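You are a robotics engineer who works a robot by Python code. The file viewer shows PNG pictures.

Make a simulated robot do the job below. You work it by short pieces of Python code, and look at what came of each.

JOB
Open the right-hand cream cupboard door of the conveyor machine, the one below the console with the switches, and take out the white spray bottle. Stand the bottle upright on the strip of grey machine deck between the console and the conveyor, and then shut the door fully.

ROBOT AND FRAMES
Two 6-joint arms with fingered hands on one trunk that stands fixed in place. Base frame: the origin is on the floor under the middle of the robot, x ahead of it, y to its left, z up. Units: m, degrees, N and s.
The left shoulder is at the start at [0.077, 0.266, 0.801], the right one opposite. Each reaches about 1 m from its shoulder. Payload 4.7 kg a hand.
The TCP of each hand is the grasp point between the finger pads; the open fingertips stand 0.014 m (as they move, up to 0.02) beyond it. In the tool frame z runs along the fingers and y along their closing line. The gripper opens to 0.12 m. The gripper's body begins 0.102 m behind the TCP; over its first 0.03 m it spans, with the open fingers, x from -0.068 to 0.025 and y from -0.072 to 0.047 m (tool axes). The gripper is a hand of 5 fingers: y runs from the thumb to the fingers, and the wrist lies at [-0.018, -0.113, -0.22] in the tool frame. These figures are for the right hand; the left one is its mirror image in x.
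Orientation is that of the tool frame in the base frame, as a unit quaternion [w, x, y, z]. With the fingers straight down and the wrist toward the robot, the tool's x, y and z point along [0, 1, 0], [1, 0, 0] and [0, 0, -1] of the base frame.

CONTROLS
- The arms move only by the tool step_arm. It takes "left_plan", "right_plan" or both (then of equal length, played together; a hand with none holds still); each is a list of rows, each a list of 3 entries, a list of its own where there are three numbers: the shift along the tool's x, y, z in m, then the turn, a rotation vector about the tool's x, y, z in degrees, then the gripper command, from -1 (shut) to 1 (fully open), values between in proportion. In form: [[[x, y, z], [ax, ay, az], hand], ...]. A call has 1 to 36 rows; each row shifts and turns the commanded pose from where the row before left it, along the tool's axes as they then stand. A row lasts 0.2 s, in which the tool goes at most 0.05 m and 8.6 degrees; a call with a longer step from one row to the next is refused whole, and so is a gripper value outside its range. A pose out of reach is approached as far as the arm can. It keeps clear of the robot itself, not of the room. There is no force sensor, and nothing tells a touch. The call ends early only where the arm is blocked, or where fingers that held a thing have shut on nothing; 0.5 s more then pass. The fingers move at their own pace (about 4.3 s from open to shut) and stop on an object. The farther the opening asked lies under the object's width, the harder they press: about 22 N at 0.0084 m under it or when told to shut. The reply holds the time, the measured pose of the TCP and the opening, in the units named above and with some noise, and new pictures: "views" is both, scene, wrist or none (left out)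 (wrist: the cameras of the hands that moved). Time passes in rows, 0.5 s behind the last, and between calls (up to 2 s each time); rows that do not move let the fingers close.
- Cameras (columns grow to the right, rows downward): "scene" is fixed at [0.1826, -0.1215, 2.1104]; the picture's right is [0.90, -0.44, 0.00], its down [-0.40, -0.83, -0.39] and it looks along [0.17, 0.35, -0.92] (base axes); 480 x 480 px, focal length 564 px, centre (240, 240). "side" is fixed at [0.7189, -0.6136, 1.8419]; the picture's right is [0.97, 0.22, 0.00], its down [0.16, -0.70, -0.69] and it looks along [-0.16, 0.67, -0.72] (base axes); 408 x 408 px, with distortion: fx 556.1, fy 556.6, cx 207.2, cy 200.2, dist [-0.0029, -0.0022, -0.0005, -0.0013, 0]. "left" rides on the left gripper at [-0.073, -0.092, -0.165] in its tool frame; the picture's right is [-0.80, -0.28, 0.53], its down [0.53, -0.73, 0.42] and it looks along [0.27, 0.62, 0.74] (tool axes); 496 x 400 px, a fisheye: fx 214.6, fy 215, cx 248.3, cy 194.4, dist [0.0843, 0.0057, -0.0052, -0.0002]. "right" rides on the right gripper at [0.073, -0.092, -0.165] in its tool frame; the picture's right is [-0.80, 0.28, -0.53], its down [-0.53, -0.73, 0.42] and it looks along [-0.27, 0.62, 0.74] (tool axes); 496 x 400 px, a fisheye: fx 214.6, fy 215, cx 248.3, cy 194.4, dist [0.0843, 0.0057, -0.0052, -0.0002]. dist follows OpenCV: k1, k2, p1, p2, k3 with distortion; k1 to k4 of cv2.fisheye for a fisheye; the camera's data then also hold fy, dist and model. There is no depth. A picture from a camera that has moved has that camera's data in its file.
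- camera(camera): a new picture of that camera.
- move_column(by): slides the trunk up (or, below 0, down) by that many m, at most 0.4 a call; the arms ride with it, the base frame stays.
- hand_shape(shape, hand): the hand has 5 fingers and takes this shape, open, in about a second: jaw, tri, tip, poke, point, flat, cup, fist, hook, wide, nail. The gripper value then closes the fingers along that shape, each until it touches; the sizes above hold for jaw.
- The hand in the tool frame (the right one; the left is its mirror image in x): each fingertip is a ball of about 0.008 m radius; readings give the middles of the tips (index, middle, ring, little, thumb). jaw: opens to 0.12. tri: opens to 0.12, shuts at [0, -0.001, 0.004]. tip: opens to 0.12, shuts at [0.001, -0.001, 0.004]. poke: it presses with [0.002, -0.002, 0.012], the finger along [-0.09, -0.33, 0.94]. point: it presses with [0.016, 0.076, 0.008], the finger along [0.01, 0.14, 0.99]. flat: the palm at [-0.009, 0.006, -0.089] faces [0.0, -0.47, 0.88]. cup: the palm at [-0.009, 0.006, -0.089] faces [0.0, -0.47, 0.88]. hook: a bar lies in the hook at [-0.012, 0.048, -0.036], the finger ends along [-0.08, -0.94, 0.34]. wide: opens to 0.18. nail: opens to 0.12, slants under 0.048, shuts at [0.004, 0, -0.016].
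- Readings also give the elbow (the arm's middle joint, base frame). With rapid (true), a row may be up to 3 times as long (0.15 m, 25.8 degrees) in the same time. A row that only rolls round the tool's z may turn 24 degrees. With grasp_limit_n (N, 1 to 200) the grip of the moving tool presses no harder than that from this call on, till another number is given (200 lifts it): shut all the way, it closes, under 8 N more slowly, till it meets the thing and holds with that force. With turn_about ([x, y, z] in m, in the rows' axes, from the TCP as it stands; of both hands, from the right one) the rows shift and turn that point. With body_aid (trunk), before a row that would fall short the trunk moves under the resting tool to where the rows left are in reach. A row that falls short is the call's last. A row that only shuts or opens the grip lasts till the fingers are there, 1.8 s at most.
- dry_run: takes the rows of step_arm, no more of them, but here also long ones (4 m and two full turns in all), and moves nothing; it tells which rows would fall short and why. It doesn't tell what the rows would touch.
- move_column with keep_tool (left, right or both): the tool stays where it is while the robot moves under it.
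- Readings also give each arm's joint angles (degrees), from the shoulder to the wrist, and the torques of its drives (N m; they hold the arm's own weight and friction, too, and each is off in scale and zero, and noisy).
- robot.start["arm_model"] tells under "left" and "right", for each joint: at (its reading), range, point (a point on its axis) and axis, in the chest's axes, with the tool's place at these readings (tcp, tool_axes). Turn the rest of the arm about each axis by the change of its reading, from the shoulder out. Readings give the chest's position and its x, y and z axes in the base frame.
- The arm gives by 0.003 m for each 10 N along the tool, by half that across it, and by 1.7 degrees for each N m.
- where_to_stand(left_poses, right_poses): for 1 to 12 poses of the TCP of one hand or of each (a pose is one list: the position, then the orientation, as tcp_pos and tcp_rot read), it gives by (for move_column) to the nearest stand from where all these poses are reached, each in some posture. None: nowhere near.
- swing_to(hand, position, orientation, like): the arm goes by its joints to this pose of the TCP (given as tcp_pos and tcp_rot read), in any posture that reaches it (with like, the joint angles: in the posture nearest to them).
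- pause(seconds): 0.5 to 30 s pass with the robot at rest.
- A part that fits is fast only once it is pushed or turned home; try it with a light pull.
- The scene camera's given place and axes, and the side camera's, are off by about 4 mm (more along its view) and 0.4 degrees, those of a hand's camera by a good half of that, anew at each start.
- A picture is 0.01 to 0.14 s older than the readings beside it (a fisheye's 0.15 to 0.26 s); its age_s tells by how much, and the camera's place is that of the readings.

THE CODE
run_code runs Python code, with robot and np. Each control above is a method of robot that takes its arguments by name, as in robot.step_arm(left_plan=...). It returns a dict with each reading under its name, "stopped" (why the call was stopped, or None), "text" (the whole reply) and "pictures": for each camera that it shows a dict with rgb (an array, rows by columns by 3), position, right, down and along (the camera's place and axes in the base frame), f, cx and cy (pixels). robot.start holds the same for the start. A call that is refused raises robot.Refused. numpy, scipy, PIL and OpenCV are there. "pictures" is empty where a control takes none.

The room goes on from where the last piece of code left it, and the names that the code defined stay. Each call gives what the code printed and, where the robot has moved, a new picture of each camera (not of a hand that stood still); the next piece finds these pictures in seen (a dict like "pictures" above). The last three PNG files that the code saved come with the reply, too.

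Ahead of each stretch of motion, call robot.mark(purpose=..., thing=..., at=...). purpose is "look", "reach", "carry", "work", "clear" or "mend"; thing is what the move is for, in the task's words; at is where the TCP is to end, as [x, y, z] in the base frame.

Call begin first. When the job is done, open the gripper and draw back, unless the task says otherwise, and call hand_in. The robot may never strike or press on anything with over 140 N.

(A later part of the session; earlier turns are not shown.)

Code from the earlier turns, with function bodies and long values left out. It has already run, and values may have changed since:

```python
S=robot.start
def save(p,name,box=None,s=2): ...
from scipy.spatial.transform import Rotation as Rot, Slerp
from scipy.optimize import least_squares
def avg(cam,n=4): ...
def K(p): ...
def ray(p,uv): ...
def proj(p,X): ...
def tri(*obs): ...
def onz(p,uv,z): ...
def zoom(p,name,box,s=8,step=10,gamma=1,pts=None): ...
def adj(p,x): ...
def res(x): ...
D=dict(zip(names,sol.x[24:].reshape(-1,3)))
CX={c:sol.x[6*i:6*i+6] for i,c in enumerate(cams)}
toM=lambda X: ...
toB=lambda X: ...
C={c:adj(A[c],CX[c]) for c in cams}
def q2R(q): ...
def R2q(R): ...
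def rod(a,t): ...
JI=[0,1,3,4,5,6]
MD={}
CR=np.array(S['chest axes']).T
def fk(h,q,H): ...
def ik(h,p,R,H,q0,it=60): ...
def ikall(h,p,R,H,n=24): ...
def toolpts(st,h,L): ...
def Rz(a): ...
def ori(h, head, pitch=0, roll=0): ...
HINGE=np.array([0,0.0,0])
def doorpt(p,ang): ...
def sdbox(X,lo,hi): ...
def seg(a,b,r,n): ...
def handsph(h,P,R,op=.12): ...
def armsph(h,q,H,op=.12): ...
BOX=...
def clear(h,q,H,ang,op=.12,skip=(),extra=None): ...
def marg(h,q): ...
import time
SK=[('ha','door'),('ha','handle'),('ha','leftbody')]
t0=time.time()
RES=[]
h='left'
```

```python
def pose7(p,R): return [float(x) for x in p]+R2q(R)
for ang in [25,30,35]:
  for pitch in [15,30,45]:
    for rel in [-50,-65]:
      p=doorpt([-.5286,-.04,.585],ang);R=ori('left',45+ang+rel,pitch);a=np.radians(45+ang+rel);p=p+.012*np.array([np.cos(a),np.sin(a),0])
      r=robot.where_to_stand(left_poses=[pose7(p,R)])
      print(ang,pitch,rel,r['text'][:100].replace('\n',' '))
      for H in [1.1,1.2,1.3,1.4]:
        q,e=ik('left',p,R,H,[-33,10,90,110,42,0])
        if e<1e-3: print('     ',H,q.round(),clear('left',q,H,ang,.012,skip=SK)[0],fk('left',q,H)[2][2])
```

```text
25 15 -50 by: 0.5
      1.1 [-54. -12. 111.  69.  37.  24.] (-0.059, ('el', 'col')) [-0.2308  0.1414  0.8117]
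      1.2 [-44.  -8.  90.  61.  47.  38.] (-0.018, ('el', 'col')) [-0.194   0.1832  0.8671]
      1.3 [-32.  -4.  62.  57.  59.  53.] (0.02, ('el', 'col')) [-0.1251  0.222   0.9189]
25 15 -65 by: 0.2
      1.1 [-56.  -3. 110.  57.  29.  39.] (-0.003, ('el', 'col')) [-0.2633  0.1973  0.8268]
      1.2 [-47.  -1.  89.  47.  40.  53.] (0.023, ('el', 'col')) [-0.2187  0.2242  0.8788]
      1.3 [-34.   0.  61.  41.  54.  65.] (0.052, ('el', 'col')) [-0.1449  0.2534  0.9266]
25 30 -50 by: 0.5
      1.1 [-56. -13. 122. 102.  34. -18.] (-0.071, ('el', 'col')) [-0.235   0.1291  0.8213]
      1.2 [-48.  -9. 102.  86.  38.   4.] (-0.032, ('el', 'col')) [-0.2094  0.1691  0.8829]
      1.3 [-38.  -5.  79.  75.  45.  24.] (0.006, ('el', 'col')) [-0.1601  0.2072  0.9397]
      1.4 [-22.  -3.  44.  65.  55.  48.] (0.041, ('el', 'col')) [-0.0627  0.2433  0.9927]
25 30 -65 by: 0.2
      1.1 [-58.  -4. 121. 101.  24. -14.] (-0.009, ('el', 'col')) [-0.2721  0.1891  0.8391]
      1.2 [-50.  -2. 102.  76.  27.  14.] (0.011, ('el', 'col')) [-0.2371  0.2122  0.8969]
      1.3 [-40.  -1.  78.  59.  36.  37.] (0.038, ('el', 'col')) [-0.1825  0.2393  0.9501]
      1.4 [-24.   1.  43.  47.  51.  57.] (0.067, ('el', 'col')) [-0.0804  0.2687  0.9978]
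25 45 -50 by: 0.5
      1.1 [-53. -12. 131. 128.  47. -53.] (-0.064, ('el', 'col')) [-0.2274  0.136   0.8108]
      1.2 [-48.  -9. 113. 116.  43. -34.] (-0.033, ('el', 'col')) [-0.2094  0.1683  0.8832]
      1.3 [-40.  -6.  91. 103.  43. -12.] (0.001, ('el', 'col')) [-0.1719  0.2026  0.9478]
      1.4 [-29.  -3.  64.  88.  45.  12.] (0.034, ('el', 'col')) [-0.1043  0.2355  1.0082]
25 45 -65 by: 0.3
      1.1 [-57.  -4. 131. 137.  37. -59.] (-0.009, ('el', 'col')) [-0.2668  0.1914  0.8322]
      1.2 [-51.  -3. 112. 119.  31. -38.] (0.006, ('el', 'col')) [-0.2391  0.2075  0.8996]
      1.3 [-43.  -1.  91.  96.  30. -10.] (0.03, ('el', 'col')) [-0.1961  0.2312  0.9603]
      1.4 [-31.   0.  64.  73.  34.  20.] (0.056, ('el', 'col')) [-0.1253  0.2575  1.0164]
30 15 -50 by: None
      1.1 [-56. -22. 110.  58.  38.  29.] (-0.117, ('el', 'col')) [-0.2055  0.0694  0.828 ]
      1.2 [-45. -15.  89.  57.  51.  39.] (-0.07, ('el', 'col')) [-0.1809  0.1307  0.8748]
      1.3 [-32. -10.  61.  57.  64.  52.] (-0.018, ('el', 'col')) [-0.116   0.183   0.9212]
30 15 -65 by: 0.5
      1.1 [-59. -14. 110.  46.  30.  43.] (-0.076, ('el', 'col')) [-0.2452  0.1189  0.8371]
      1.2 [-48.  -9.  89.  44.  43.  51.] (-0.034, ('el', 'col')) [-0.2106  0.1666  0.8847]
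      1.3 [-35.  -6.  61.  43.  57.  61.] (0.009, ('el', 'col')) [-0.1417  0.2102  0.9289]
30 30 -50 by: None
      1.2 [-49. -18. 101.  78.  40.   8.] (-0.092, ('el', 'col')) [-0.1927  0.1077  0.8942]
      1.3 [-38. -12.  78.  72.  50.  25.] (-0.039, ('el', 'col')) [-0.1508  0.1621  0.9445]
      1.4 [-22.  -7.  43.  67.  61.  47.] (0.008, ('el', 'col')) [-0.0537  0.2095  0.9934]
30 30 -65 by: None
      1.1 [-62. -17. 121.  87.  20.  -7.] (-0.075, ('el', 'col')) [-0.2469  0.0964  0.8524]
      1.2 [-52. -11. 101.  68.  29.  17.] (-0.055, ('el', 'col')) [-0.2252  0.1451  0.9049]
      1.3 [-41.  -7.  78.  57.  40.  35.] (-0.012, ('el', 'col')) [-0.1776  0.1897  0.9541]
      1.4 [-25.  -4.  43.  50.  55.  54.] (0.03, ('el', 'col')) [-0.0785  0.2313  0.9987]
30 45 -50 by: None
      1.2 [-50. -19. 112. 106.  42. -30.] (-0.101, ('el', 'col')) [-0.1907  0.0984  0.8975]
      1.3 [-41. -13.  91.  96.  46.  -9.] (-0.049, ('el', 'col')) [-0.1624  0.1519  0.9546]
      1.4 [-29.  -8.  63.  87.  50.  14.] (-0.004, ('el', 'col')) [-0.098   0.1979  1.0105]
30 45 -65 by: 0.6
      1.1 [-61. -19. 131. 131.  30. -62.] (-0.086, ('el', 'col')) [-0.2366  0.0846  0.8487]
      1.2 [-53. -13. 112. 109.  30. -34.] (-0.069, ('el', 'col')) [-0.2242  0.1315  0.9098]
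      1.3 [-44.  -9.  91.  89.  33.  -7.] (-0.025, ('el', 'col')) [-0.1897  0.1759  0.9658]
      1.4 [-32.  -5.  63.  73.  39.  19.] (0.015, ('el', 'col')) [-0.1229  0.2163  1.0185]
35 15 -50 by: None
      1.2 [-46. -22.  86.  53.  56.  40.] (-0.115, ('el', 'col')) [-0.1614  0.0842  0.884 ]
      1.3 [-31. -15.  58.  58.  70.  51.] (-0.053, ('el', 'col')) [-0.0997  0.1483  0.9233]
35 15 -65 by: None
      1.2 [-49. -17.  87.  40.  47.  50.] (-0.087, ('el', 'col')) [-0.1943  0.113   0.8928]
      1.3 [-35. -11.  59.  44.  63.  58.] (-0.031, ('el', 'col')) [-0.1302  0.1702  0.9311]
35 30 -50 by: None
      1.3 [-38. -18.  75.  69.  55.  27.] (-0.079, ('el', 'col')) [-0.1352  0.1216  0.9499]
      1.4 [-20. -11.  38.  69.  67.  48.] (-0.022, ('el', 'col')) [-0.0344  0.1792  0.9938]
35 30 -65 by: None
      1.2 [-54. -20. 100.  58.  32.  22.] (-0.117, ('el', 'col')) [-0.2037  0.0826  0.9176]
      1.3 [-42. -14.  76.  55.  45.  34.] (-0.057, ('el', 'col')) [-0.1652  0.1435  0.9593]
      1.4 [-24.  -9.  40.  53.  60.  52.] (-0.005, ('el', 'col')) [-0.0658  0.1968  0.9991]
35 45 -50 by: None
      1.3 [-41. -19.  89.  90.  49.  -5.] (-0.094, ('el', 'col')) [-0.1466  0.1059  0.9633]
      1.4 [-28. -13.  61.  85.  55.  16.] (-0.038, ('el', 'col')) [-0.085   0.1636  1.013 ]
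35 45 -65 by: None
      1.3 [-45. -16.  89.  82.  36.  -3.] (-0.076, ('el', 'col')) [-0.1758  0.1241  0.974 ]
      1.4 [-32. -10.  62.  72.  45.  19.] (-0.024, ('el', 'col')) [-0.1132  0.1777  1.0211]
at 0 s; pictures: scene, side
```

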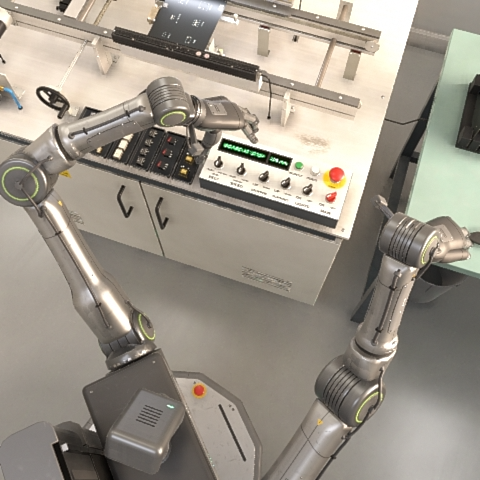

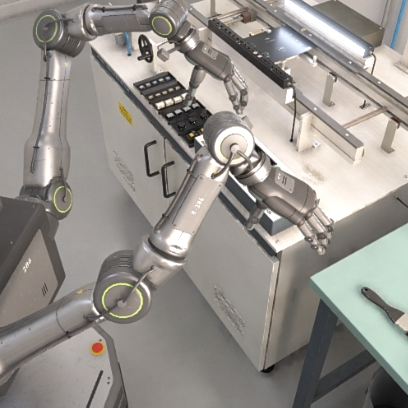

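```python
t0=time.time()
for pm in [(-.45,.1,.22),(-.3,.12,.22),(-.15,.12,.22),(-.45,.1,.48),(-.3,.12,.48),(-.15,.12,.48)]:
  L={a:[] for a in [25,30,35,40]}
  for H in [.6,.7,.8,.9,1.0]:
    for head in [-50,-35,-20,-5,10,25]:
      for pitch in [0,20,40]:
        for q0 in [[-30,50,110,120,40,0],[-30,50,110,-60,-40,170],[-30,50,110,0,40,90]]:
            q,e=ik('left',toB(pm),ori('left',head,pitch),H,q0,30)
            if e<1e-3:
                for a in L: L[a].append((clear('left',q,H,a,.1,skip=[('ha','floor')])[0],H,head,pitch,tuple(q.round().tolist())))
                break
  for a in L: print(pm,a,sum(l[0][0]>.015 for l in L[a]),max(L[a]) if L[a] else None)
print(time.time()-t0)
```

```text
(-0.45, 0.1, 0.22) 25 9 ((0.027, ('ha', 'leftbody')), 0.6, -5, 0, (-29.0, 44.0, 103.0, 107.0, 37.0, 31.0))
(-0.45, 0.1, 0.22) 30 20 ((0.035, ('ha', 'leftbody')), 0.6, 10, 20, (-26.0, 46.0, 118.0, 148.0, 61.0, -16.0))
(-0.45, 0.1, 0.22) 35 27 ((0.038, ('up', 'door')), 0.7, 10, 0, (-21.0, 28.0, 89.0, 98.0, 44.0, 30.0))
(-0.45, 0.1, 0.22) 40 3 ((0.027, ('up', 'door')), 0.9, 10, 40, (-12.0, 26.0, 73.0, 136.0, 38.0, -23.0))
(-0.3, 0.12, 0.22) 25 10 ((0.05, ('fo', 'leftbody')), 0.6, -35, 40, (-14.0, 58.0, 110.0, 22.0, -36.0, 104.0))
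(-0.3, 0.12, 0.22) 30 17 ((0.049, ('up', 'door')), 0.6, -20, 0, (-15.0, 38.0, 99.0, 106.0, 19.0, 23.0))
(-0.3, 0.12, 0.22) 35 2 ((0.017, ('up', 'door')), 0.6, -5, 0, (-13.0, 30.0, 104.0, 119.0, 35.0, 2.0))
(-0.3, 0.12, 0.22) 40 0 ((0.007, ('up', 'door')), 0.9, -50, 40, (4.0, 34.0, 44.0, 127.0, -28.0, -41.0))
(-0.15, 0.12, 0.22) 25 0 ((-0.013, ('el', 'door')), 0.6, -50, 20, (1.0, 42.0, 93.0, 66.0, -21.0, 53.0))
(-0.15, 0.12, 0.22) 30 0 ((-0.012, ('up', 'door')), 0.6, -35, 20, (-1.0, 36.0, 102.0, 13.0, -27.0, 101.0))
(-0.15, 0.12, 0.22) 35 0 ((-0.017, ('up', 'door')), 0.6, -35, 0, (-2.0, 31.0, 91.0, 110.0, 2.0, 11.0))
(-0.15, 0.12, 0.22) 40 0 ((-0.023, ('up', 'door')), 0.9, -50, 40, (13.0, 25.0, 44.0, 108.0, -19.0, -27.0))
(-0.45, 0.1, 0.48) 25 13 ((0.027, ('ha', 'leftbody')), 0.9, -5, 0, (-27.0, 40.0, 96.0, 96.0, 34.0, 39.0))
(-0.45, 0.1, 0.48) 30 25 ((0.041, ('ha', 'leftbody')), 0.8, 10, 0, (-27.0, 44.0, 117.0, 127.0, 58.0, 7.0))
(-0.45, 0.1, 0.48) 35 27 ((0.042, ('ha', 'leftbody')), 0.9, 25, 20, (-18.0, 33.0, 113.0, 140.0, 72.0, -20.0))
(-0.45, 0.1, 0.48) 40 24 ((0.047, ('ha', 'leftbody')), 1.0, 25, 0, (-14.0, 21.0, 82.0, 98.0, 57.0, 25.0))
(-0.3, 0.12, 0.48) 25 18 ((0.055, ('wr', 'door')), 0.7, -20, 0, (-18.0, 59.0, 120.0, 144.0, 37.0, 1.0))
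(-0.3, 0.12, 0.48) 30 23 ((0.057, ('ha', 'top')), 0.9, -20, 20, (-15.0, 41.0, 104.0, 159.0, 26.0, -37.0))
(-0.3, 0.12, 0.48) 35 20 ((0.057, ('ha', 'top')), 1.0, -20, 20, (-12.0, 32.0, 87.0, 133.0, 13.0, -19.0))
(-0.3, 0.12, 0.48) 40 21 ((0.057, ('ha', 'top')), 1.0, -20, 20, (-12.0, 32.0, 87.0, 133.0, 13.0, -19.0))
(-0.15, 0.12, 0.48) 25 0 ((-0.003, ('up', 'door')), 0.7, -35, 0, (0.0, 45.0, 112.0, -4.0, -24.0, 138.0))
(-0.15, 0.12, 0.48) 30 0 ((-0.007, ('up', 'door')), 0.8, -35, 0, (-2.0, 35.0, 100.0, -13.0, -10.0, 138.0))
(-0.15, 0.12, 0.48) 35 1 ((0.017, ('ha', 'top')), 1.0, -50, 40, (4.0, 33.0, 83.0, 47.0, -30.0, 46.0))
(-0.15, 0.12, 0.48) 40 7 ((0.052, ('up', 'door')), 1.0, -50, 20, (4.0, 32.0, 70.0, 113.0, -20.0, -8.0))
5.768071413040161
at 0 s; pictures: none, as the robot has not moved
```

```python
def hpose(ang,rel,pitch,roll,z=.585,dep=.012):
    a=np.radians(45+ang+rel)
    return doorpt([-.5286,-.04,z],ang)+dep*np.array([np.cos(a),np.sin(a),0]),ori('left',45+ang+rel,pitch,roll)
h='left'
for H in [1.0,1.1,1.2,1.3]:
    for pitch in [15,30,45]:
      for y0,y1 in [(-10,-48),(-20,-58)]:
        for q0 in ikall(h,*hpose(0,y0,pitch,180),H,16):
            q=q0;ok=True;cl=[];mm=[];qs=[]
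            for ang in np.linspace(0,38,8):
                q,e=ik(h,*hpose(ang,y0+(y1-y0)*ang/38,pitch,180),H,q,25)
                if e>1e-3: ok=False;break
                cl.append(clear(h,q,H,ang,.012,skip=SK)[0]);mm.append(marg(h,q));qs.append(q)
            if ok: print(H,pitch,y0,y1,min(cl),round(min(mm)),q0.round(),q.round(),np.abs(np.array(qs)[:,4]).min().round(),fk(h,q,H)[2][2])
```

```text
1.1 15 -10 -48 (-0.008, ('el', 'col')) 2 [-43.  44.  95.  17.  28. -58.] [-64.  -4. 114. -44.  34. -39.] 26.0 [-0.2955  0.176   0.8743]
1.1 15 -20 -58 (0.041, ('el', 'col')) 3 [-42.  47.  90.   3.  37. -44.] [-63.   3. 114. -48.  38. -34.] 33.0 [-0.3038  0.2301  0.8723]
1.1 30 -10 -48 (0.009, ('el', 'col')) 0 [-45.  51. 102.  11.  15. -37.] [-66.  -2. 125. -79.  25.   6.] 11.0 [-0.306   0.1894  0.8854]
1.1 45 -10 -48 (0.03, ('ha', 'top')) 2 [ -45.   60.  105.  148.  -10. -159.] [ -64.    4.  133.   61.  -30. -121.] 5.0 [-0.3086  0.2319  0.8794]
1.1 45 -10 -48 (0.03, ('ha', 'top')) 2 [-45.  60. 105. -32.  10.  21.] [ -64.    4.  133. -119.   30.   59.] 5.0 [-0.3086  0.2319  0.8794]
1.1 45 -20 -58 (0.036, ('ha', 'top')) 4 [-44.  62. 100. -30.  21.  16.] [ -62.   11.  133. -112.   33.   54.] 13.0 [-0.3096  0.2884  0.8798]
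1.2 15 -10 -48 (0.004, ('el', 'col')) 12 [-33.  34.  75.   1.  39. -49.] [-54.  -2.  94. -31.  40. -55.] 37.0 [-0.2573  0.2049  0.9184]
1.2 15 -20 -58 (0.044, ('el', 'col')) 13 [-31.  37.  68.  -9.  49. -41.] [-53.   3.  94. -38.  44. -48.] 43.0 [-0.2605  0.2452  0.9163]
1.2 30 -10 -48 (0.01, ('el', 'col')) 9 [-36.  40.  84. -14.  25. -23.] [-57.  -1. 106. -58.  27. -19.] 21.0 [-0.2726  0.2086  0.9349]
1.2 30 -20 -58 (0.044, ('ha', 'top')) 6 [-34.  43.  78. 158. -36. 163.] [-56.   4. 106. 117. -32. 166.] 29.0 [-0.2752  0.2513  0.9325]
1.2 30 -20 -58 (0.044, ('ha', 'top')) 10 [-34.  43.  78. -22.  36. -17.] [-56.   4. 106. -63.  32. -14.] 29.0 [-0.2753  0.2514  0.9326]
1.2 45 -10 -48 (0.03, ('ha', 'top')) 9 [-36.  46.  89. -46.  21.  23.] [ -57.    2.  115. -101.   26.   37.] 15.0 [-0.277   0.2331  0.9361]
1.2 45 -10 -48 (0.03, ('ha', 'top')) 9 [ -36.   46.   89.  134.  -21. -157.] [ -57.    2.  115.   79.  -26. -143.] 15.0 [-0.2769  0.2331  0.9361]
1.2 45 -20 -58 (0.036, ('ha', 'top')) 11 [-34.  48.  84. -44.  32.  17.] [-55.   7. 115. -98.  31.  33.] 24.0 [-0.2766  0.2747  0.9339]
1.2 45 -20 -58 (0.036, ('ha', 'top')) 9 [ -34.   48.   84.  136.  -32. -163.] [ -55.    7.  115.   82.  -31. -147.] 24.0 [-0.2765  0.2746  0.9338]
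1.3 15 -10 -48 (0.035, ('el', 'col')) 22 [-20.  28.  43.  -5.  57. -51.] [-42.  -1.  69. -20.  51. -68.] 51.0 [-0.1955  0.2365  0.9594]
1.3 30 -10 -48 (0.033, ('el', 'col')) 19 [-25.  32.  59. -17.  39. -28.] [-47.  -0.  84. -37.  33. -41.] 32.0 [-0.2235  0.2341  0.9818]
1.3 30 -10 -48 (0.033, ('el', 'col')) 1 [-25.  32.  59. 163. -39. 152.] [-47.  -0.  84. 143. -33. 139.] 32.0 [-0.2235  0.2341  0.9817]
1.3 30 -20 -58 (0.044, ('ha', 'top')) 20 [-22.  35.  52. -26.  50. -25.] [-46.   4.  84. -47.  38. -34.] 38.0 [-0.2231  0.2662  0.9798]
1.3 30 -20 -58 (0.044, ('ha', 'top')) 10 [-22.  35.  52. 154. -50. 155.] [-46.   4.  83. 133. -38. 146.] 38.0 [-0.223   0.2661  0.9797]
1.3 45 -10 -48 (0.03, ('ha', 'top')) 18 [-26.  37.  67. -41.  31.   6.] [-48.   2.  95. -75.  24.   7.] 22.0 [-0.2341  0.2476  0.99  ]
1.3 45 -20 -58 (0.036, ('ha', 'top')) 19 [-23.  39.  61. -44.  42.   4.] [-47.   6.  94. -79.  31.   9.] 30.0 [-0.2316  0.2786  0.9874]
at 0 s; pictures: none, as the robot has not moved
```

```python
def ontool(p,uv,st,h,x):
    o,d=ray(p,uv);R=q2R(st[h+'_tcp_rot']);o=(o-st[h+'_tcp_pos'])@R;d=d@R;return o+d*(x-o[0])/d[0]
for n,uv,x in [('iMCP',(228.5,78.5),-.02),('iPIP',(232.5,98),-.017),('iDIP',(236.5,107.5),-.014),('itip',(238.5,112),-.007),('mPIP',(243.7,92.5),.004),('mDIP',(244,103.5),.006),('thIP',(188,97),-.005),('thMP',(194,87),0),('thbase',(200,67),0)]: print(n,ontool(C['side'],uv,S,'left',x))
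for n,uv,x in [('lMCP',(300,222),-.063),('lPIP',(308.5,239.5),-.06),('lDIP',(314.5,247),-.057),('ltip',(320.5,251.5),-.051),('rMCP',(308,215),-.04),('rPIP',(321.5,236),-.039),('mMCP',(315,206),-.015),('mPIP',(329,228.5),-.018)]: print(n,ontool(C['side'],uv,S,'right',x))
def hk(ang,rel,pitch=0,b=(.018,.055,-.018),off=(0,0,0),z=.5665):
    R=ori('left',45+ang+rel,pitch)
    return doorpt(np.array([-.5286,-.04,z])+off,ang)-R@np.array(b),R
h='left'
for H in [1.1,1.15,1.2]:
    for pitch in [0,15]:
      for y0,y1 in [(-62,-95),(-70,-105)]:
            q=[-30,25,80,70,40,50];ok=True;cl=[];mm=[];qs=[]
            for ang in np.linspace(0,30,7):
                q,e=ik(h,*hk(ang,y0+(y1-y0)*ang/30,pitch),H,q,50)
                if e>1e-3: ok=False;break
                cl.append(clear(h,q,H,ang,.12,skip=SK)[0]);mm.append(marg(h,q));qs.append(q)
            if ok:
                q2,e2=ik(h,*hk(30,y1,pitch,off=(-.1,0,0)),H,q,50)
                print(H,pitch,y0,y1,min(cl),round(min(mm)),qs[0].round(),q.round(),fk(h,q,H)[2][2],q2.round(),round(e2,3))
```

```text
iMCP [-0.02    0.042  -0.0995]
iPIP [-0.017   0.0529 -0.0426]
iDIP [-0.014   0.0634 -0.0134]
itip [-0.007   0.0679  0.005 ]
mPIP [ 0.004   0.0769 -0.0483]
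mDIP [ 0.006   0.0789 -0.0139]
thIP [-0.005  -0.0646 -0.0184]
thMP [ 0.     -0.0494 -0.0477]
thbase [ 0.     -0.0331 -0.1081]
lMCP [-0.063   0.0243 -0.0977]
lPIP [-0.06    0.0442 -0.0533]
lDIP [-0.057   0.0573 -0.0325]
ltip [-0.051   0.0698 -0.0159]
rMCP [-0.04    0.036  -0.0937]
rPIP [-0.039   0.0664 -0.0445]
mMCP [-0.015   0.0458 -0.0929]
mPIP [-0.018   0.078  -0.0444]
1.1 0 -62 -95 (0.006, ('el', 'col')) 10 [-39.  27.  87.  40.  40.  85.] [-56.  -2.  95.   2.  48.  95.] [-0.2664  0.2065  0.8282] [-61.   3.  87.   5.  60.  98.] 0.0
1.1 0 -70 -105 (0.048, ('ha', 'lhandle')) 10 [-39.  31.  83.  28.  43.  98.] [-56.   4.  94.  -5.  50. 103.] [-0.2741  0.2516  0.8311] [-60.   9.  85.  -1.  64. 103.] 0.0
1.1 15 -62 -95 (-0.004, ('el', 'col')) 5 [-43.  31.  98.  61.  24.  58.] [-61.  -3. 106.  -2.  29.  90.] [-0.2852  0.1889  0.8556] [-66.   3.  99.   3.  42.  91.] 0.011
1.1 15 -70 -105 (0.046, ('ha', 'lhandle')) 6 [-43.  35.  94.  40.  26.  79.] [-60.   4. 105. -11.  32.  99.] [-0.2959  0.2402  0.8599] [-66.   9.  96.  -4.  46.  97.] 0.002
1.15 0 -62 -95 (0.02, ('el', 'col')) 15 [-34.  25.  75.  32.  45.  91.] [-51.  -1.  84.   4.  54.  93.] [-0.2402  0.2215  0.8483] [-55.   3.  75.   6.  66.  97.] 0.0
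1.15 0 -70 -105 (0.048, ('ha', 'lhandle')) 16 [-33.  28.  70.  22.  49. 102.] [-50.   4.  82.  -4.  56. 101.] [-0.2457  0.2609  0.8505] [-54.   8.  73.  -1.  69. 102.] 0.0
1.15 15 -62 -95 (0.003, ('el', 'col')) 10 [-39.  27.  88.  46.  27.  70.] [-56.  -2.  96.   1.  35.  86.] [-0.2647  0.2034  0.8769] [-61.   3.  88.   4.  47.  89.] 0.0
1.15 15 -70 -105 (0.046, ('ha', 'lhandle')) 11 [-38.  31.  84.  28.  30.  89.] [-55.   4.  95.  -8.  37.  96.] [-0.273   0.2479  0.8801] [-60.   8.  86.  -3.  51.  95.] 0.0
1.2 0 -62 -95 (0.036, ('el', 'col')) 22 [-28.  22.  60.  27.  53.  96.] [-44.  -0.  70.   6.  61.  92.] [-0.2063  0.2372  0.8674] [-47.   4.  61.   7.  74.  96.] 0.0
1.2 0 -70 -105 (0.048, ('ha', 'lhandle')) 22 [-27.  25.  55.  17.  58. 106.] [-44.   4.  69.  -2.  63.  99.] [-0.2097  0.2717  0.8688] [-46.   8.  58.   0.  77. 101.] 0.0
1.2 15 -62 -95 (0.017, ('el', 'col')) 16 [-34.  24.  76.  35.  32.  80.] [-50.  -1.  85.   4.  41.  83.] [-0.239   0.2187  0.8976] [-55.   3.  77.   5.  53.  87.] 0.0
1.2 15 -70 -105 (0.046, ('ha', 'lhandle')) 16 [-33.  28.  72.  20.  36.  94.] [-50.   4.  83.  -6.  43.  93.] [-0.2451  0.2575  0.8999] [-54.   8.  74.  -3.  56.  94.] 0.0
at 0 s; pictures: none, as the robot has not moved
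```

```python
h='left'
def hp(ang,rel,back=0,pitch=15,z=.592,dep=.010):
    p,R=hpose(ang,rel,pitch,0,z,dep);return p-back*R[:,2],R
for H in [1.2,1.25,1.3]:
    q=[-25,16,66,67,55,62]
    for ang,rel,back in [(0,-20,.1),(0,-20,0),(10,-38,0),(20,-54,0),(25,-62,0),(28,-64,0),(30,-65,0),(28,-64,.08)]:
        q,e=ik(h,*hp(ang,rel,back),H,q);print(H,ang,rel,back,q.round(1),round(e,4),clear(h,q,H,ang,.03,skip=SK)[0])
q=MD[h]['at'];P,R,_,_=fk(h,q,.8008)
for H in [.9,1.0,1.1,1.2,1.3]:
    q,e=ik(h,P,R,H,q);print(H,q.round(),round(e,4),clear(h,q,H,0)[0],fk(h,q,H)[2][2])
qg,e=ik(h,*hp(0,-20,.1),1.3,[-25,16,66,67,55,62])
for qa in [q,MD[h]['at']]:
  for t in np.linspace(0,1,11):
    qq=qa+(qg-qa)*t;print(round(t,1),fk(h,qq,1.3)[0],clear(h,qq,1.3,0)[0])
```

```text
1.2 0 -20 0.1 [-40.2  11.6  94.9  92.9  50.7  24.4] 0.0001 (0.079, ('ha', 'lhandle'))
1.2 0 -20 0 [-28.4  15.9  85.7  99.1  51.7  21.3] 0.0 (0.041, ('ha', 'lhandle'))
1.2 10 -38 0 [-37.5   9.4  89.7  82.1  44.8  30.5] 0.0 (0.097, ('ha', 'lhandle'))
1.2 20 -54 0 [-44.4   1.3  91.   61.7  41.   42.1] 0.0 (0.046, ('el', 'col'))
1.2 25 -62 0 [-47.2  -3.   90.7  50.3  40.1  48.8] 0.0 (0.011, ('el', 'col'))
1.2 28 -64 0 [-48.4  -6.8  90.5  46.2  41.2  50.1] 0.0 (-0.018, ('el', 'col'))
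1.2 30 -65 0 [-49.2  -9.5  90.1  43.7  42.1  50.7] 0.0 (-0.038, ('el', 'col'))
1.2 28 -64 0.08 [-57.   -7.8  91.2  37.2  44.1  61. ] 0.0001 (-0.038, ('el', 'col'))
1.25 0 -20 0.1 [-35.8  10.6  83.2  86.   51.3  33.8] 0.0 (0.079, ('ha', 'lhandle'))
1.25 0 -20 0 [-24.   14.5  72.9  91.1  51.4  32. ] 0.0 (0.041, ('ha', 'lhandle'))
1.25 10 -38 0 [-32.8   8.9  77.2  74.4  47.1  40.8] 0.0 (0.097, ('ha', 'lhandle'))
1.25 20 -54 0 [-39.1   1.8  78.6  56.4  45.9  50.2] 0.0 (0.057, ('el', 'col'))
1.25 25 -62 0 [-41.7  -1.9  78.3  47.   46.2  55. ] 0.0 (0.027, ('el', 'col'))
1.25 28 -64 0 [-42.6  -5.2  78.1  44.4  47.7  55.1] 0.0 (0.002, ('el', 'col'))
1.25 30 -65 0 [-43.2  -7.6  77.7  42.9  48.9  55. ] 0.0 (-0.016, ('el', 'col'))
1.25 28 -64 0.08 [-50.8  -6.2  79.3  37.4  50.5  63.5] 0.0001 (-0.017, ('el', 'col'))
1.3 0 -20 0.1 [-30.5  10.   69.7  79.2  53.1  44. ] 0.0 (0.079, ('ha', 'lhandle'))
1.3 0 -20 0 [-18.2  13.5  57.1  82.6  52.7  44.5] 0.0 (0.041, ('ha', 'lhandle'))
1.3 10 -38 0 [-26.8   8.5  62.3  67.2  51.   51.8] 0.0 (0.097, ('ha', 'lhandle'))
1.3 20 -54 0 [-32.8   2.3  63.9  52.1  52.1  58.3] 0.0002 (0.068, ('el', 'col'))
1.3 25 -62 0 [-35.   -0.9  63.5  44.6  53.3  61.4] 0.0 (0.042, ('el', 'col'))
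1.3 28 -64 0 [-35.7  -3.7  63.2  43.1  55.1  60.8] 0.0 (0.021, ('el', 'col'))
1.3 30 -65 0 [-36.1  -5.8  62.9  42.4  56.5  60.2] 0.0 (0.006, ('el', 'col'))
1.3 28 -64 0.08 [-43.6  -4.6  65.1  37.6  57.8  67. ] 0.0001 (0.004, ('el', 'col'))
0.9 [ 47.  98. 111.  96. -97.  33.] 0.0141 (0.121, ('ha', 'knobs')) [0.1583 0.6754 1.0087]
1.0 [ 19. 114. 121.  97. -64.  37.] 0.0571 (0.125, ('ha', 'knobs')) [0.0915 0.6563 1.1804]
1.1 [ 10.  99. 128.  82. -64.  40.] 0.0622 (0.098, ('ha', 'knobs')) [0.1155 0.6871 1.1769]
1.2 [-19. 114. 129.  66. -33.  54.] 0.0339 (0.105, ('ha', 'knobs')) [0.1087 0.6623 1.3607]
1.3 [-55. 138. 125. -22. -26. 150.] 0.0 (0.115, ('ha', 'knobs')) [0.249  0.5852 1.5137]
0.0 [0.4627 0.5216 0.985 ] (0.115, ('ha', 'knobs'))
0.1 [0.4451 0.5793 0.9756] (0.104, ('ha', 'knobs'))
0.2 [0.422  0.6171 0.9587] (0.086, ('ha', 'knobs'))
0.3 [0.401  0.6387 0.9378] (0.077, ('ha', 'knobs'))
0.4 [0.3848 0.6511 0.916 ] (0.077, ('ha', 'knobs'))
0.5 [0.3711 0.6609 0.8928] (0.067, ('ha', 'trays'))
0.6 [0.3548 0.6711 0.8646] (0.033, ('ha', 'trays'))
0.7 [0.3308 0.6789 0.8257] (-0.012, ('ha', 'trays'))
0.8 [0.2962 0.6759 0.7709] (-0.042, ('ha', 'leftbody'))
0.9 [0.2517 0.6495 0.6996] (-0.021, ('ha', 'top'))
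1.0 [0.202  0.5865 0.6179] (0.042, ('ha', 'lhandle'))
0.0 [0.4627 0.5216 1.4842] (0.374, ('el', 'chest'))
0.1 [0.5396 0.5619 1.4239] (0.401, ('el', 'chest'))
0.2 [0.5989 0.6043 1.3506] (0.376, ('ha', 'light'))
0.3 [0.6364 0.6482 1.2637] (0.277, ('ha', 'light'))
0.4 [0.648  0.6901 1.1642] (0.172, ('ha', 'light'))
0.5 [0.6309 0.7242 1.0551] (0.07, ('ha', 'light'))
0.6 [0.5846 0.744  0.9423] (-0.035, ('ha', 'light'))
0.7 [0.5114 0.7431 0.8338] (-0.007, ('ha', 'console'))
0.8 [0.4171 0.7172 0.7384] (-0.057, ('ha', 'top'))
0.9 [0.3104 0.6645 0.6644] (-0.03, ('ha', 'leftbody'))
1.0 [0.202  0.5865 0.6179] (0.042, ('ha', 'lhandle'))
at 0 s; pictures: none, as the robot has not moved
```

```python
def swingcheck(h,qa,qb,H,ang,op=.12,n=16):
    Q=[qa+(qb-qa)*t for t in np.linspace(0,1,n)];P=np.array([fk(h,q,H)[0] for q in Q]);d=P[-1]-P[0];d/=np.linalg.norm(d)
    return min(clear(h,q,H,ang,op)[0] for q in Q),round(np.linalg.norm(np.cross(P-P[0],d),axis=1).max(),3),round(P[:,2].min()-min(P[0,2],P[-1,2]),3)
for H in [1.0,1.1,1.2,1.3]:
  for pm,pitch in [((-.56,-.13,.62),15),((-.58,-.18,.66),20),((-.6,-.2,.72),30),((-.6,-.16,.8),35),((-.65,-.2,.8),35)]:
    for head in [25,0]:
      qg,e=ik(h,toB(pm),ori(h,head,pitch),H,[-40,25,110,110,55,0])
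      if e<1e-3: print(H,pm,head,qg.round(),swingcheck(h,MD[h]['at'],qg,H,0))
```

```text
1.0 (-0.56, -0.13, 0.62) 25 [-53.  20. 133. 118.  61.  -4.] ((-0.066, ('ha', 'knobs')), np.float64(0.259), np.float64(0.0))
1.0 (-0.56, -0.13, 0.62) 0 [-62.  37. 125. 103.  42.  23.] ((-0.059, ('ha', 'top')), np.float64(0.242), np.float64(-0.005))
1.0 (-0.58, -0.18, 0.66) 25 [-63.  21. 143. 122.  62.  -9.] ((-0.061, ('ha', 'knobs')), np.float64(0.274), np.float64(0.0))
1.1 (-0.56, -0.13, 0.62) 25 [-48.  14. 116. 106.  53.   8.] ((-0.057, ('ha', 'top')), np.float64(0.26), np.float64(0.0))
1.1 (-0.56, -0.13, 0.62) 0 [-54.  27. 109.  85.  35.  36.] ((-0.059, ('ha', 'top')), np.float64(0.249), np.float64(0.0))
1.1 (-0.58, -0.18, 0.66) 25 [-58.  13. 126. 111.  52.   0.] ((-0.054, ('ha', 'knobs')), np.float64(0.268), np.float64(0.0))
1.1 (-0.58, -0.18, 0.66) 0 [-64.  28. 118.  91.  35.  28.] ((-0.05, ('ha', 'top')), np.float64(0.257), np.float64(-0.007))
1.1 (-0.6, -0.2, 0.72) 25 [-65.  22. 141. 129.  62. -15.] ((-0.042, ('ha', 'console')), np.float64(0.274), np.float64(0.0))
1.2 (-0.56, -0.13, 0.62) 25 [-41.  11.  96.  92.  51.  25.] ((-0.052, ('ha', 'top')), np.float64(0.283), np.float64(0.0))
1.2 (-0.56, -0.13, 0.62) 0 [-45.  21.  89.  64.  36.  55.] ((-0.059, ('ha', 'top')), np.float64(0.285), np.float64(0.0))
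1.2 (-0.58, -0.18, 0.66) 25 [-51.  10. 108.  98.  48.  15.] ((-0.05, ('ha', 'top')), np.float64(0.279), np.float64(0.0))
1.2 (-0.58, -0.18, 0.66) 0 [-55.  21. 101.  71.  33.  45.] ((-0.059, ('ha', 'top')), np.float64(0.278), np.float64(0.0))
1.2 (-0.6, -0.2, 0.72) 25 [-59.  14. 125. 120.  52.  -8.] ((-0.041, ('ha', 'knobs')), np.float64(0.269), np.float64(0.0))
1.2 (-0.6, -0.2, 0.72) 0 [-65.  28. 117. 100.  32.  16.] ((-0.052, ('ha', 'knobs')), np.float64(0.256), np.float64(-0.003))
1.2 (-0.6, -0.16, 0.8) 25 [-59.  31. 140. 139.  71. -18.] ((0.003, ('ha', 'knobs')), np.float64(0.263), np.float64(0.0))
1.3 (-0.56, -0.13, 0.62) 25 [-31.  10.  71.  79.  53.  44.] ((-0.055, ('ha', 'top')), np.float64(0.338), np.float64(0.0))
1.3 (-0.56, -0.13, 0.62) 0 [-34.  17.  62.  46.  45.  73.] ((-0.072, ('ha', 'leftbody')), np.float64(0.358), np.float64(0.0))
1.3 (-0.58, -0.18, 0.66) 25 [-42.   8.  86.  85.  49.  32.] ((-0.05, ('ha', 'top')), np.float64(0.315), np.float64(0.0))
1.3 (-0.58, -0.18, 0.66) 0 [-45.  17.  79.  53.  38.  63.] ((-0.049, ('ha', 'leftbody')), np.float64(0.328), np.float64(0.0))
1.3 (-0.6, -0.2, 0.72) 25 [-52.  10. 106. 107.  46.   5.] ((-0.03, ('ha', 'trays')), np.float64(0.282), np.float64(0.0))
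1.3 (-0.6, -0.2, 0.72) 0 [-56.  21.  99.  79.  29.  33.] ((-0.04, ('ha', 'top')), np.float64(0.278), np.float64(0.0))
1.3 (-0.6, -0.16, 0.8) 25 [-54.  21. 124. 131.  58. -15.] ((0.015, ('ha', 'trays')), np.float64(0.261), np.float64(0.0))
1.3 (-0.6, -0.16, 0.8) 0 [-61.  33. 116. 117.  34.   1.] ((0.006, ('ha', 'trays')), np.float64(0.241), np.float64(0.0))
1.3 (-0.65, -0.2, 0.8) 25 [-61.  22. 121. 126.  52.  -5.] ((0.009, ('ha', 'trays')), np.float64(0.28), np.float64(0.0))
at 0 s; pictures: none, as the robot has not moved
```

```python
from scipy.optimize import minimize
from scipy.special import comb
def bez(ctrl,t):
    n=len(ctrl)-1;t=np.asarray(t)[:,None];return sum(comb(n,i)*t**i*(1-t)**(n-i)*np.asarray(c)[None] for i,c in enumerate(ctrl))
def rotang(Ra,Rb): return np.degrees(np.arccos(np.clip((np.trace(Ra.T@Rb)-1)/2,-1,1)))
def planq(h,qa,qb,H,ang,op=.12,want=.06,n=15,skip=(),obj=None,nc=2,x0=None,nfev=25):
    qa=np.array(qa,float);qb=np.array(qb,float);T=np.linspace(0,1,n)
    def ctrl(x): return [qa]+[qa+(qb-qa)*(i+1)/(nc+1)+x[6*i:6*i+6] for i in range(nc)]+[qb]
    def f(x):
        Q=bez(ctrl(x),T);F=[fk(h,q,H) for q in Q];P=np.array([k[0] for k in F]);r=list(np.diff(P,axis=0).ravel()*10)
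        r+=[rotang(F[i][1],F[i+1][1])/25 for i in range(n-1)]+list(np.diff(Q,axis=0).ravel()/30)
        for q,k in zip(Q[1:-1],F[1:-1]):
            r.append(max(0,want-clearf(h,q,H,ang,op,skip,obj(k[0],k[1]) if obj else None))*40);r.append(max(0,8-marg(h,q))*.3)
        return np.array(r)
    s=least_squares(f,np.zeros(6*nc) if x0 is None else x0,diff_step=None,x_scale=20,max_nfev=nfev)
    return ctrl(s.x)
_round=round
def clearf(h,q,H,ang,op,skip,extra):
    global round
    round=lambda x,n=0:x
    try: return clear(h,q,H,ang,op,skip,extra)[0][0]
    finally: round=_round
t0=time.time()
qg,e=ik(h,*hp(0,-18,.09),1.2,[-40,12,95,93,50,24])
CT=planq(h,MD[h]['at'],qg,1.2,0,op=.08)
for q in bez(CT,np.linspace(0,1,16)): print(q.round(),fk(h,q,1.2)[0],clear(h,q,1.2,0,.08)[0])
print(time.time()-t0)
```

```text
[ 20. 134.  96. 129. -68.  11.] [0.4627 0.5216 1.3842] (0.374, ('el', 'chest'))
[ 20. 134. 103. 126. -57.  13.] [0.4923 0.4942 1.3684] (0.363, ('ha', 'head'))
[ 18. 132. 108. 123. -46.  14.] [0.5209 0.4665 1.3408] (0.359, ('ha', 'chest'))
[ 14. 127. 112. 122. -36.  15.] [0.5461 0.4412 1.3064] (0.349, ('ha', 'chest'))
[ 10. 120. 115. 121. -26.  16.] [0.567  0.4228 1.2697] (0.351, ('ha', 'chest'))
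[  5. 111. 116. 120. -16.  17.] [0.5839 0.417  1.2321] (0.341, ('ha', 'light'))
[ -0. 102. 116. 120.  -7.  18.] [0.5966 0.4285 1.1913] (0.289, ('ha', 'light'))
[ -6.  91. 116. 120.   2.  19.] [0.6026 0.4586 1.1418] (0.209, ('ha', 'light'))
[-12.  80. 114. 120.  10.  20.] [0.5963 0.5037 1.0786] (0.121, ('ha', 'light'))
[-18.  68. 112. 119.  17.  21.] [0.5713 0.5552 1.0006] (0.067, ('ha', 'light'))
[-23.  56. 110. 118.  24.  21.] [0.5243 0.6018 0.9124] (0.016, ('ha', 'knobs'))
[-28.  45. 107. 116.  31.  22.] [0.4578 0.6335 0.823 ] (-0.038, ('ha', 'trays'))
[-32.  35. 104. 113.  37.  22.] [0.3806 0.6449 0.7425] (-0.049, ('ha', 'top'))
[-36.  25. 101. 108.  43.  22.] [0.3055 0.6368 0.6789] (-0.016, ('ha', 'door'))
[-38.  17.  97. 103.  48.  22.] [0.2458 0.6151 0.6362] (0.028, ('ha', 'lhandle'))
[-38.  11.  95.  95.  53.  22.] [0.2119 0.5882 0.6153] (0.056, ('ha', 'lhandle'))
6.483774423599243
at 0 s; pictures: none, as the robot has not moved
```

```python
t0=time.time()
x0=np.array([-60,0,35,0,0,0, -45,0,35,0,0,0.])
CT=planq(h,MD[h]['at'],qg,1.2,0,op=.08,x0=x0,n=21,nfev=40)
for q in bez(CT,np.linspace(0,1,21)): print(q.round(),fk(h,q,1.2)[0],fk(h,q,1.2)[2][2],clear(h,q,1.2,0,.08)[0])
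print(time.time()-t0)
```

```text
[ 20. 134.  96. 129. -68.  11.] [0.4627 0.5216 1.3842] [0.0407 0.5743 1.4981] (0.374, ('el', 'chest'))
[ 16. 132. 101. 131. -61.  14.] [0.4842 0.4954 1.336 ] [0.0568 0.5862 1.4867] (0.38, ('el', 'chest'))
[ 12. 128. 106. 131. -55.  17.] [0.4981 0.4736 1.2795] [0.0742 0.6027 1.4676] (0.355, ('ha', 'light'))
[  7. 124. 110. 130. -48.  18.] [0.5032 0.4547 1.2185] [0.0899 0.6222 1.4402] (0.309, ('ha', 'light'))
[  1. 118. 114. 129. -42.  20.] [0.4992 0.4376 1.1566] [0.1006 0.6431 1.4045] (0.271, ('ha', 'light'))
[ -5. 113. 118. 128. -37.  20.] [0.4872 0.4218 1.0973] [0.1031 0.6632 1.3612] (0.212, ('ha', 'knobs'))
[-11. 106. 121. 125. -31.  21.] [0.4691 0.4071 1.0436] [0.095  0.6801 1.3126] (0.159, ('ha', 'knobs'))
[-17.  99. 124. 123. -26.  20.] [0.4475 0.3944 0.997 ] [0.0752 0.6914 1.2613] (0.115, ('ha', 'knobs'))
[-24.  92. 126. 120. -20.  20.] [0.4249 0.3848 0.9579] [0.0439 0.6952 1.2105] (0.088, ('ha', 'knobs'))
[-30.  84. 128. 117. -15.  19.] [0.4033 0.3801 0.9258] [0.003  0.6898 1.1632] (0.072, ('ha', 'knobs'))
[-35.  76. 129. 114. -10.  19.] [0.3836 0.3818 0.8989] [-0.0443  0.6746  1.1215] (0.059, ('ha', 'console'))
[-40.  68. 129. 110.  -5.  18.] [0.3655 0.3909 0.8753] [-0.0942  0.6497  1.0865] (0.057, ('ha', 'console'))
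[-45.  60. 128. 107.   1.  17.] [0.348  0.4074 0.8531] [-0.1425  0.6165  1.0579] (0.062, ('ha', 'console'))
[-48.  52. 127. 104.   6.  17.] [0.3295 0.4307 0.831 ] [-0.1854  0.5768  1.0345] (0.063, ('ha', 'top'))
[-51.  45. 125. 101.  12.  16.] [0.3089 0.4587 0.8078] [-0.2202  0.5331  1.0142] (0.063, ('ha', 'top'))
[-52.  38. 123.  99.  18.  16.] [0.2858 0.489  0.7828] [-0.2447  0.4883  0.9946] (0.067, ('ha', 'top'))
[-53.  31. 119.  97.  24.  17.] [0.2614 0.5186 0.7553] [-0.2578  0.4451  0.9735] (0.065, ('ha', 'top'))
[-51.  25. 114.  95.  31.  17.] [0.2378 0.545  0.7247] [-0.2588  0.4057  0.9492] (0.062, ('ha', 'handle'))
[-49.  20. 109.  94.  38.  18.] [0.2186 0.5661 0.6907] [-0.2473  0.3722  0.921 ] (0.058, ('ha', 'handle'))
[-45.  15. 102.  94.  45.  20.] [0.2084 0.5805 0.6535] [-0.2224  0.3458  0.889 ] (0.063, ('ha', 'lhandle'))
[-38.  11.  95.  95.  53.  22.] [0.2119 0.5882 0.6153] [-0.183   0.3272  0.8545] (0.056, ('ha', 'lhandle'))
20.488344430923462
at 0 s; pictures: none, as the robot has not moved
```

```python
def cur(st,h='left'): return np.array(st[h+'_tcp_pos']),q2R(st[h+'_tcp_rot'])
def curq(st,h='left'): return np.array(st[h+'_joint angles'])[JI]
def g(op): return float(np.clip(op/.06-1,-1,1))
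def mkrows(start,poses,ops):
    p,R=start;rows=[]
    if np.isscalar(ops): ops=[ops]*len(poses)
    for (p2,R2),op in zip(poses,ops):
        rows.append([[float(x) for x in R.T@(p2-p)],[float(x) for x in np.degrees(Rot.from_matrix(R.T@R2).as_rotvec())],g(op)]);p,R=p2,R2
    return rows
def resample(fn,dp=.04,da=7,ease=2,n=300,ret_t=False):
    T=np.linspace(0,1,n);F=[fn(t) for t in T]
    s=np.r_[0,np.cumsum([max(np.linalg.norm(F[i+1][0]-F[i][0])/dp,rotang(F[i][1],F[i+1][1])/da,1e-9) for i in range(n-1)])]
    e0,e1=(ease,ease) if np.isscalar(ease) else ease
    N=1
    while True:
        w=np.array([min(1,(i+1)/(e0+1),(N-i)/(e1+1)) for i in range(N)])
        if w.sum()>=s[-1]: break
        N+=1
    ts=np.interp(np.cumsum(w)/w.sum()*s[-1],s,T)
    return ([fn(t)[:2] for t in ts],ts) if ret_t else [fn(t)[:2] for t in ts]
def show(r,h='left'):
    print('stopped',r['stopped'],'t',r['t'])
    for k in ['_tcp_pos','_tcp_rot','_opening','_fingertips','_joint angles','_joint torques']: print(k,r[h+k])
    print('chest',r['chest position'])
robot.mark(purpose='reach',thing='handle of the right-hand cupboard door',at=[float(x) for x in hp(0,-18)[0]])
st=robot.move_column(by=0.4);show(st)
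PS=resample(lambda t:fk(h,bez(CT,[t])[0],1.2),.043,7.5)
rows=mkrows(cur(st),PS,np.interp(np.arange(len(PS)),[0,10,len(PS)-2],[.12,.12,.05]))
print(len(rows));print(robot.dry_run(left_plan=rows)['text'])
```

```text
stopped None t 5.4
_tcp_pos [0.4661, 0.5235, 1.3813]
_tcp_rot [0.001, 0.707, 0.707, -0.002]
_opening 0.1195
_fingertips [[-0.0072, 0.0681, 0.0042], [0.0129, 0.0676, 0.0054], [0.0326, 0.0691, -0.0003], [0.0511, 0.0671, -0.0216], [-0.0004, -0.0695, 0.0025]]
_joint angles [20.5, 134.0, 0.0, 96.4, 129.3, -68.5, 11.5]
_joint torques [7.62, 18.01, -0.68, -4.77, -0.18, 1.39, -0.06]
chest [0.0033, 0.0034, 1.1992]
25
every row is in reach
left fingertips at the last pose, as now bent (base frame): [[0.187, 0.652, 0.622], [0.183, 0.65, 0.602], [0.174, 0.647, 0.584], [0.152, 0.633, 0.572], [0.247, 0.529, 0.615]]
at 5 s; pictures: scene, right, left, side
```

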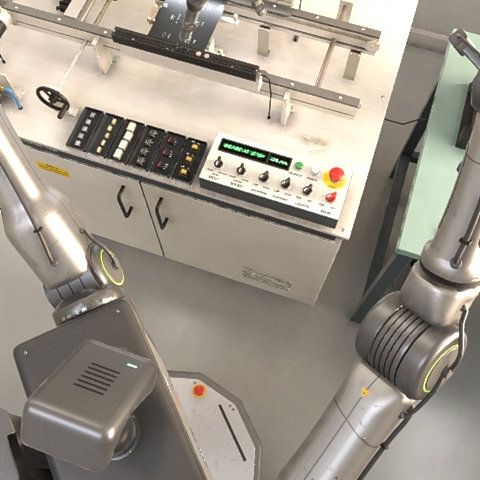

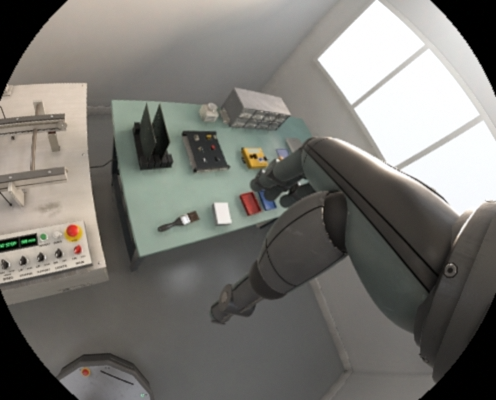

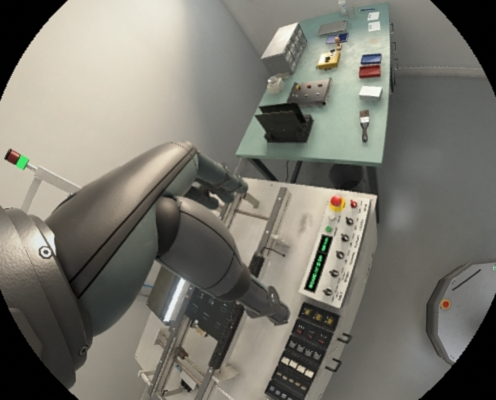

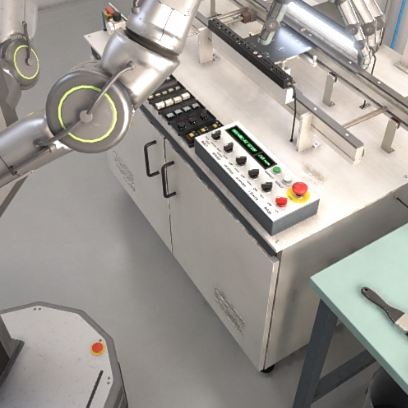

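```python
REF={c:adj(avg(c),CX[c]) for c in ['scene','side']};L1=avg('left');st1=st
print(fk(h,curq(st),st['chest position'][2])[0],rotang(fk(h,curq(st),1.2)[1],cur(st)[1]),st['chest axes'])
st=robot.step_arm(left_plan=rows);show(st);CMD=PS[-1]
print(CMD[0],rotang(CMD[1],cur(st)[1]),fk(h,curq(st),st['chest position'][2])[0])
L2=avg('left');st2=st
zoom(L2,'a.png',(140,60,400,320),4,step=20,pts=np.array([D[k] for k in ['topfoot','botfoot','topcorner','botcorner','gaptop']]))
```

```text
[0.4615 0.5206 1.3834] 0.24696498846117204 [[1.0, 0.0, -0.0033], [0.0, 1.0, -0.0026], [0.0033, 0.0026, 1.0]]
Traceback (most recent call last):
  File "code21", line 4, in <module>
    st=robot.step_arm(left_plan=rows);show(st);CMD=PS[-1]
Refused: row 14 steps farther than a row can; nothing moved
at 5 s; pictures: scene, side
```

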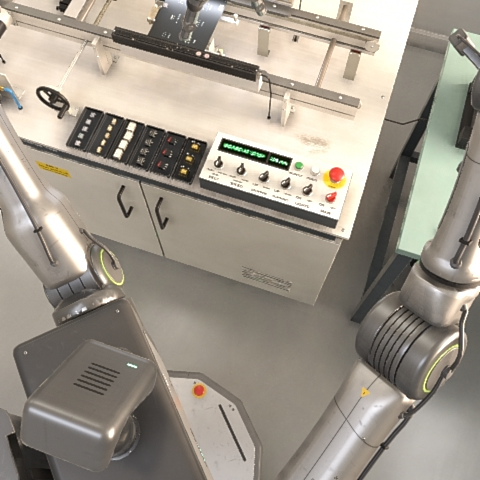

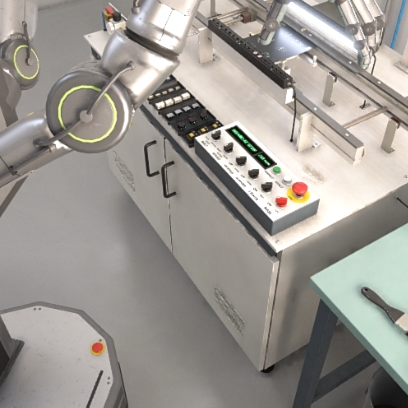

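```python
for r in rows: print(np.array(r[0]),round(np.linalg.norm(r[0]),4),np.array(r[1]),round(np.linalg.norm(r[1]),2),r[2])
```

```text
[-0.0087  0.0025  0.008 ] 0.0121 [-0.2042 -0.9089  0.237 ] 0.96 1.0
[-0.012   0.0103  0.0232] 0.0281 [ 0.3066 -2.5078  0.6765] 2.62 1.0
[-0.0137  0.0124  0.0379] 0.0422 [ 0.8395 -3.8241  0.8729] 4.01 1.0
[-0.0086  0.009   0.0403] 0.0422 [ 1.111  -3.9056  0.6891] 4.12 1.0
[-0.0042  0.0058  0.0416] 0.0422 [ 1.221  -4.0134  0.5001] 4.22 1.0
[-0.0003  0.0027  0.0421] 0.0422 [ 1.199  -4.1586  0.3056] 4.34 1.0
[ 0.0031 -0.0002  0.0421] 0.0422 [ 1.0565 -4.3474  0.0997] 4.48 1.0
[ 0.0062 -0.0032  0.0416] 0.0422 [ 0.7889 -4.5845 -0.1273] 4.65 1.0
[ 0.0091 -0.0061  0.0407] 0.0422 [ 0.3739 -4.8754 -0.3899] 4.91 1.0
[ 0.0121 -0.0092  0.0394] 0.0422 [-0.237  -5.2278 -0.7101] 5.28 1.0
[ 0.0153 -0.0125  0.0373] 0.0422 [-1.1382 -5.6489 -1.1241] 5.87 1.0
[ 0.0193 -0.0159  0.034 ] 0.0422 [-2.5153 -6.137  -1.6949] 6.85 0.9102564102564101
[ 0.0249 -0.0195  0.0279] 0.0422 [-4.7216 -6.6123 -2.5211] 8.51 0.8205128205128205
[ 0.0306 -0.0201  0.0151] 0.0396 [-7.5075 -6.2445 -3.3596] 10.33 0.7307692307692306
[ 0.0308 -0.0144 -0.0012] 0.0341 [-8.7689 -4.4007 -3.3903] 10.38 0.6410256410256412
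[ 0.0314 -0.008  -0.0127] 0.0348 [-9.608  -2.9029 -3.2846] 10.56 0.5512820512820513
[ 0.0335 -0.0012 -0.021 ] 0.0395 [-10.4812  -1.7875  -3.2103] 11.11 0.46153846153846145
[ 0.0339  0.0056 -0.0245] 0.0422 [-10.513   -0.9102  -2.9426] 10.95 0.3717948717948718
[ 0.0333  0.011  -0.0235] 0.0422 [-10.0089  -0.409   -2.6589] 10.36 0.28205128205128216
[ 0.0337  0.0148 -0.0206] 0.0422 [-9.7319 -0.229  -2.5798] 10.07 0.1923076923076923
[ 0.0351  0.0173 -0.0157] 0.0422 [-9.6618 -0.2709 -2.7012] 10.04 0.10256410256410242
[ 0.0372  0.0179 -0.0084] 0.0421 [-9.7673 -0.5053 -3.0411] 10.24 0.012820512820512775
[0.0391 0.0151 0.0026] 0.042 [-9.9244 -0.9452 -3.5939] 10.6 -0.07692307692307698
[0.0257 0.0055 0.0097] 0.028 [-6.5313 -0.9703 -2.7259] 7.14 -0.16666666666666663
[0.0121 0.0005 0.0072] 0.0141 [-3.1353 -0.598  -1.4209] 3.49 -0.16666666666666663
at 5 s; pictures: none, as the robot has not moved
```

```python
CR=Rot.from_matrix(CR).as_matrix()
def rotang(Ra,Rb):
    M=Ra.T@Rb;s=np.linalg.norm([M[2,1]-M[1,2],M[0,2]-M[2,0],M[1,0]-M[0,1]])/2
    return np.degrees(np.arctan2(s,(np.trace(M)-1)/2))
off=cur(st)[0]-fk(h,CT[0],1.2)[0]
def fn(t):
    P,R,_,_=fk(h,bez(CT,[t])[0],1.2);return P+off*np.clip((1-t)/.3,0,1),R
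PS=resample(fn,.045,7.8)
rows=mkrows(cur(st),PS,np.interp(np.arange(len(PS)),[0,10,len(PS)-2],[.12,.12,.05]))
def mx(rows): return len(rows),max(np.linalg.norm(r[0]) for r in rows),max(np.linalg.norm(r[1]) for r in rows)
print(mx(rows));dr=robot.dry_run(left_plan=rows)['text'];print(dr)
assert dr.startswith('every row')
st=robot.step_arm(left_plan=rows);show(st);CMD=PS[-1]
print(CMD[0],rotang(CMD[1],cur(st)[1]),fk(h,curq(st),st['chest position'][2])[0])
L2=avg('left');st2=st
zoom(L2,'a.png',(140,60,400,320),4,step=20,pts=np.array([D[k] for k in ['topfoot','botfoot','topcorner','botcorner','gaptop']]))
```

```text
(29, np.float64(0.043652954945871986), np.float64(7.5682794603051855))
left hand would fall short: row 11, 14, 15, 16, 17, 18, 19, 20, 21, 22, 23, 24, 27, 28 (row 11: joint 4 at its end (1 is at the shoulder); short by 0.044 m and 6.0 degrees; another posture of the arm reaches the last pose; with body_aid the robot looks for a place from which the rows are in reach)
left fingertips at the last pose, as now bent (base frame): [[0.187, 0.652, 0.622], [0.183, 0.651, 0.602], [0.174, 0.647, 0.584], [0.152, 0.633, 0.572], [0.247, 0.529, 0.615]]
Traceback (most recent call last):
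  File "code23", line 13, in <module>
    assert dr.startswith('every row')
           ~~~~~~~~~~~~~^^^^^^^^^^^^^
AssertionError
at 5 s; pictures: scene, side
```

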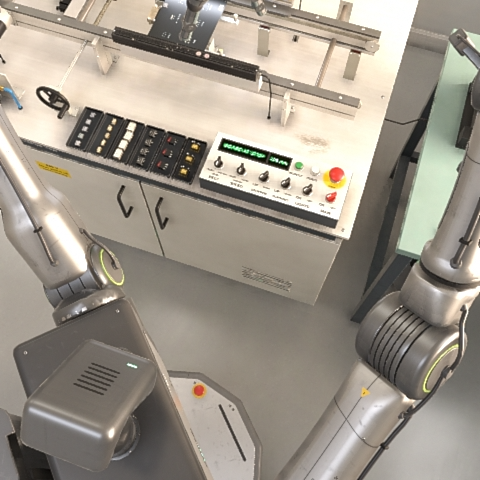

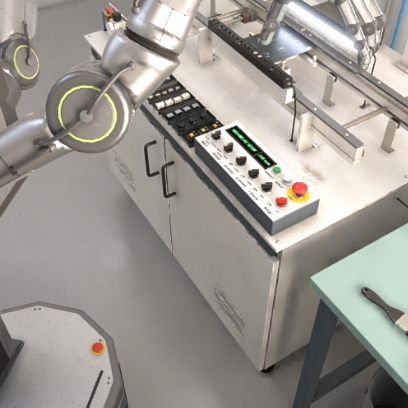

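```python
qa=curq(st);L=[]
for q1 in [-58,-52]:
  for q2 in [35,45,55,65]:
    for q3 in [122,130,136]:
      for q4 in [95,115,135]:
        for q5 in [22,35]:
            qb=np.array([q1,q2,q3,q4,q5,12+(115-q4)*.5]);P,R,_,_=fk(h,qb,1.2)
            c=swingcheck(h,qa,qb,1.2,0,n=14)
            if c[0][0]>.05 and c[1]<.19: L.append((round(np.linalg.norm(P-cur(st)[0])+np.linalg.norm(P-PS[-1][0])+(rotang(R,cur(st)[1])+rotang(R,PS[-1][1]))*.005,3),qb.tolist(),c,P.round(3).tolist(),round(rotang(R,PS[-1][1]))))
for l in sorted(L)[:15]: print(l)
```

```text
(np.float64(1.604), [-52.0, 65.0, 136.0, 95.0, 35.0, 22.0], ((0.064, ('ha', 'knobs')), np.float64(0.156), np.float64(-0.019)), [0.354, 0.457, 0.96], 70)
at 5 s; pictures: none, as the robot has not moved
```

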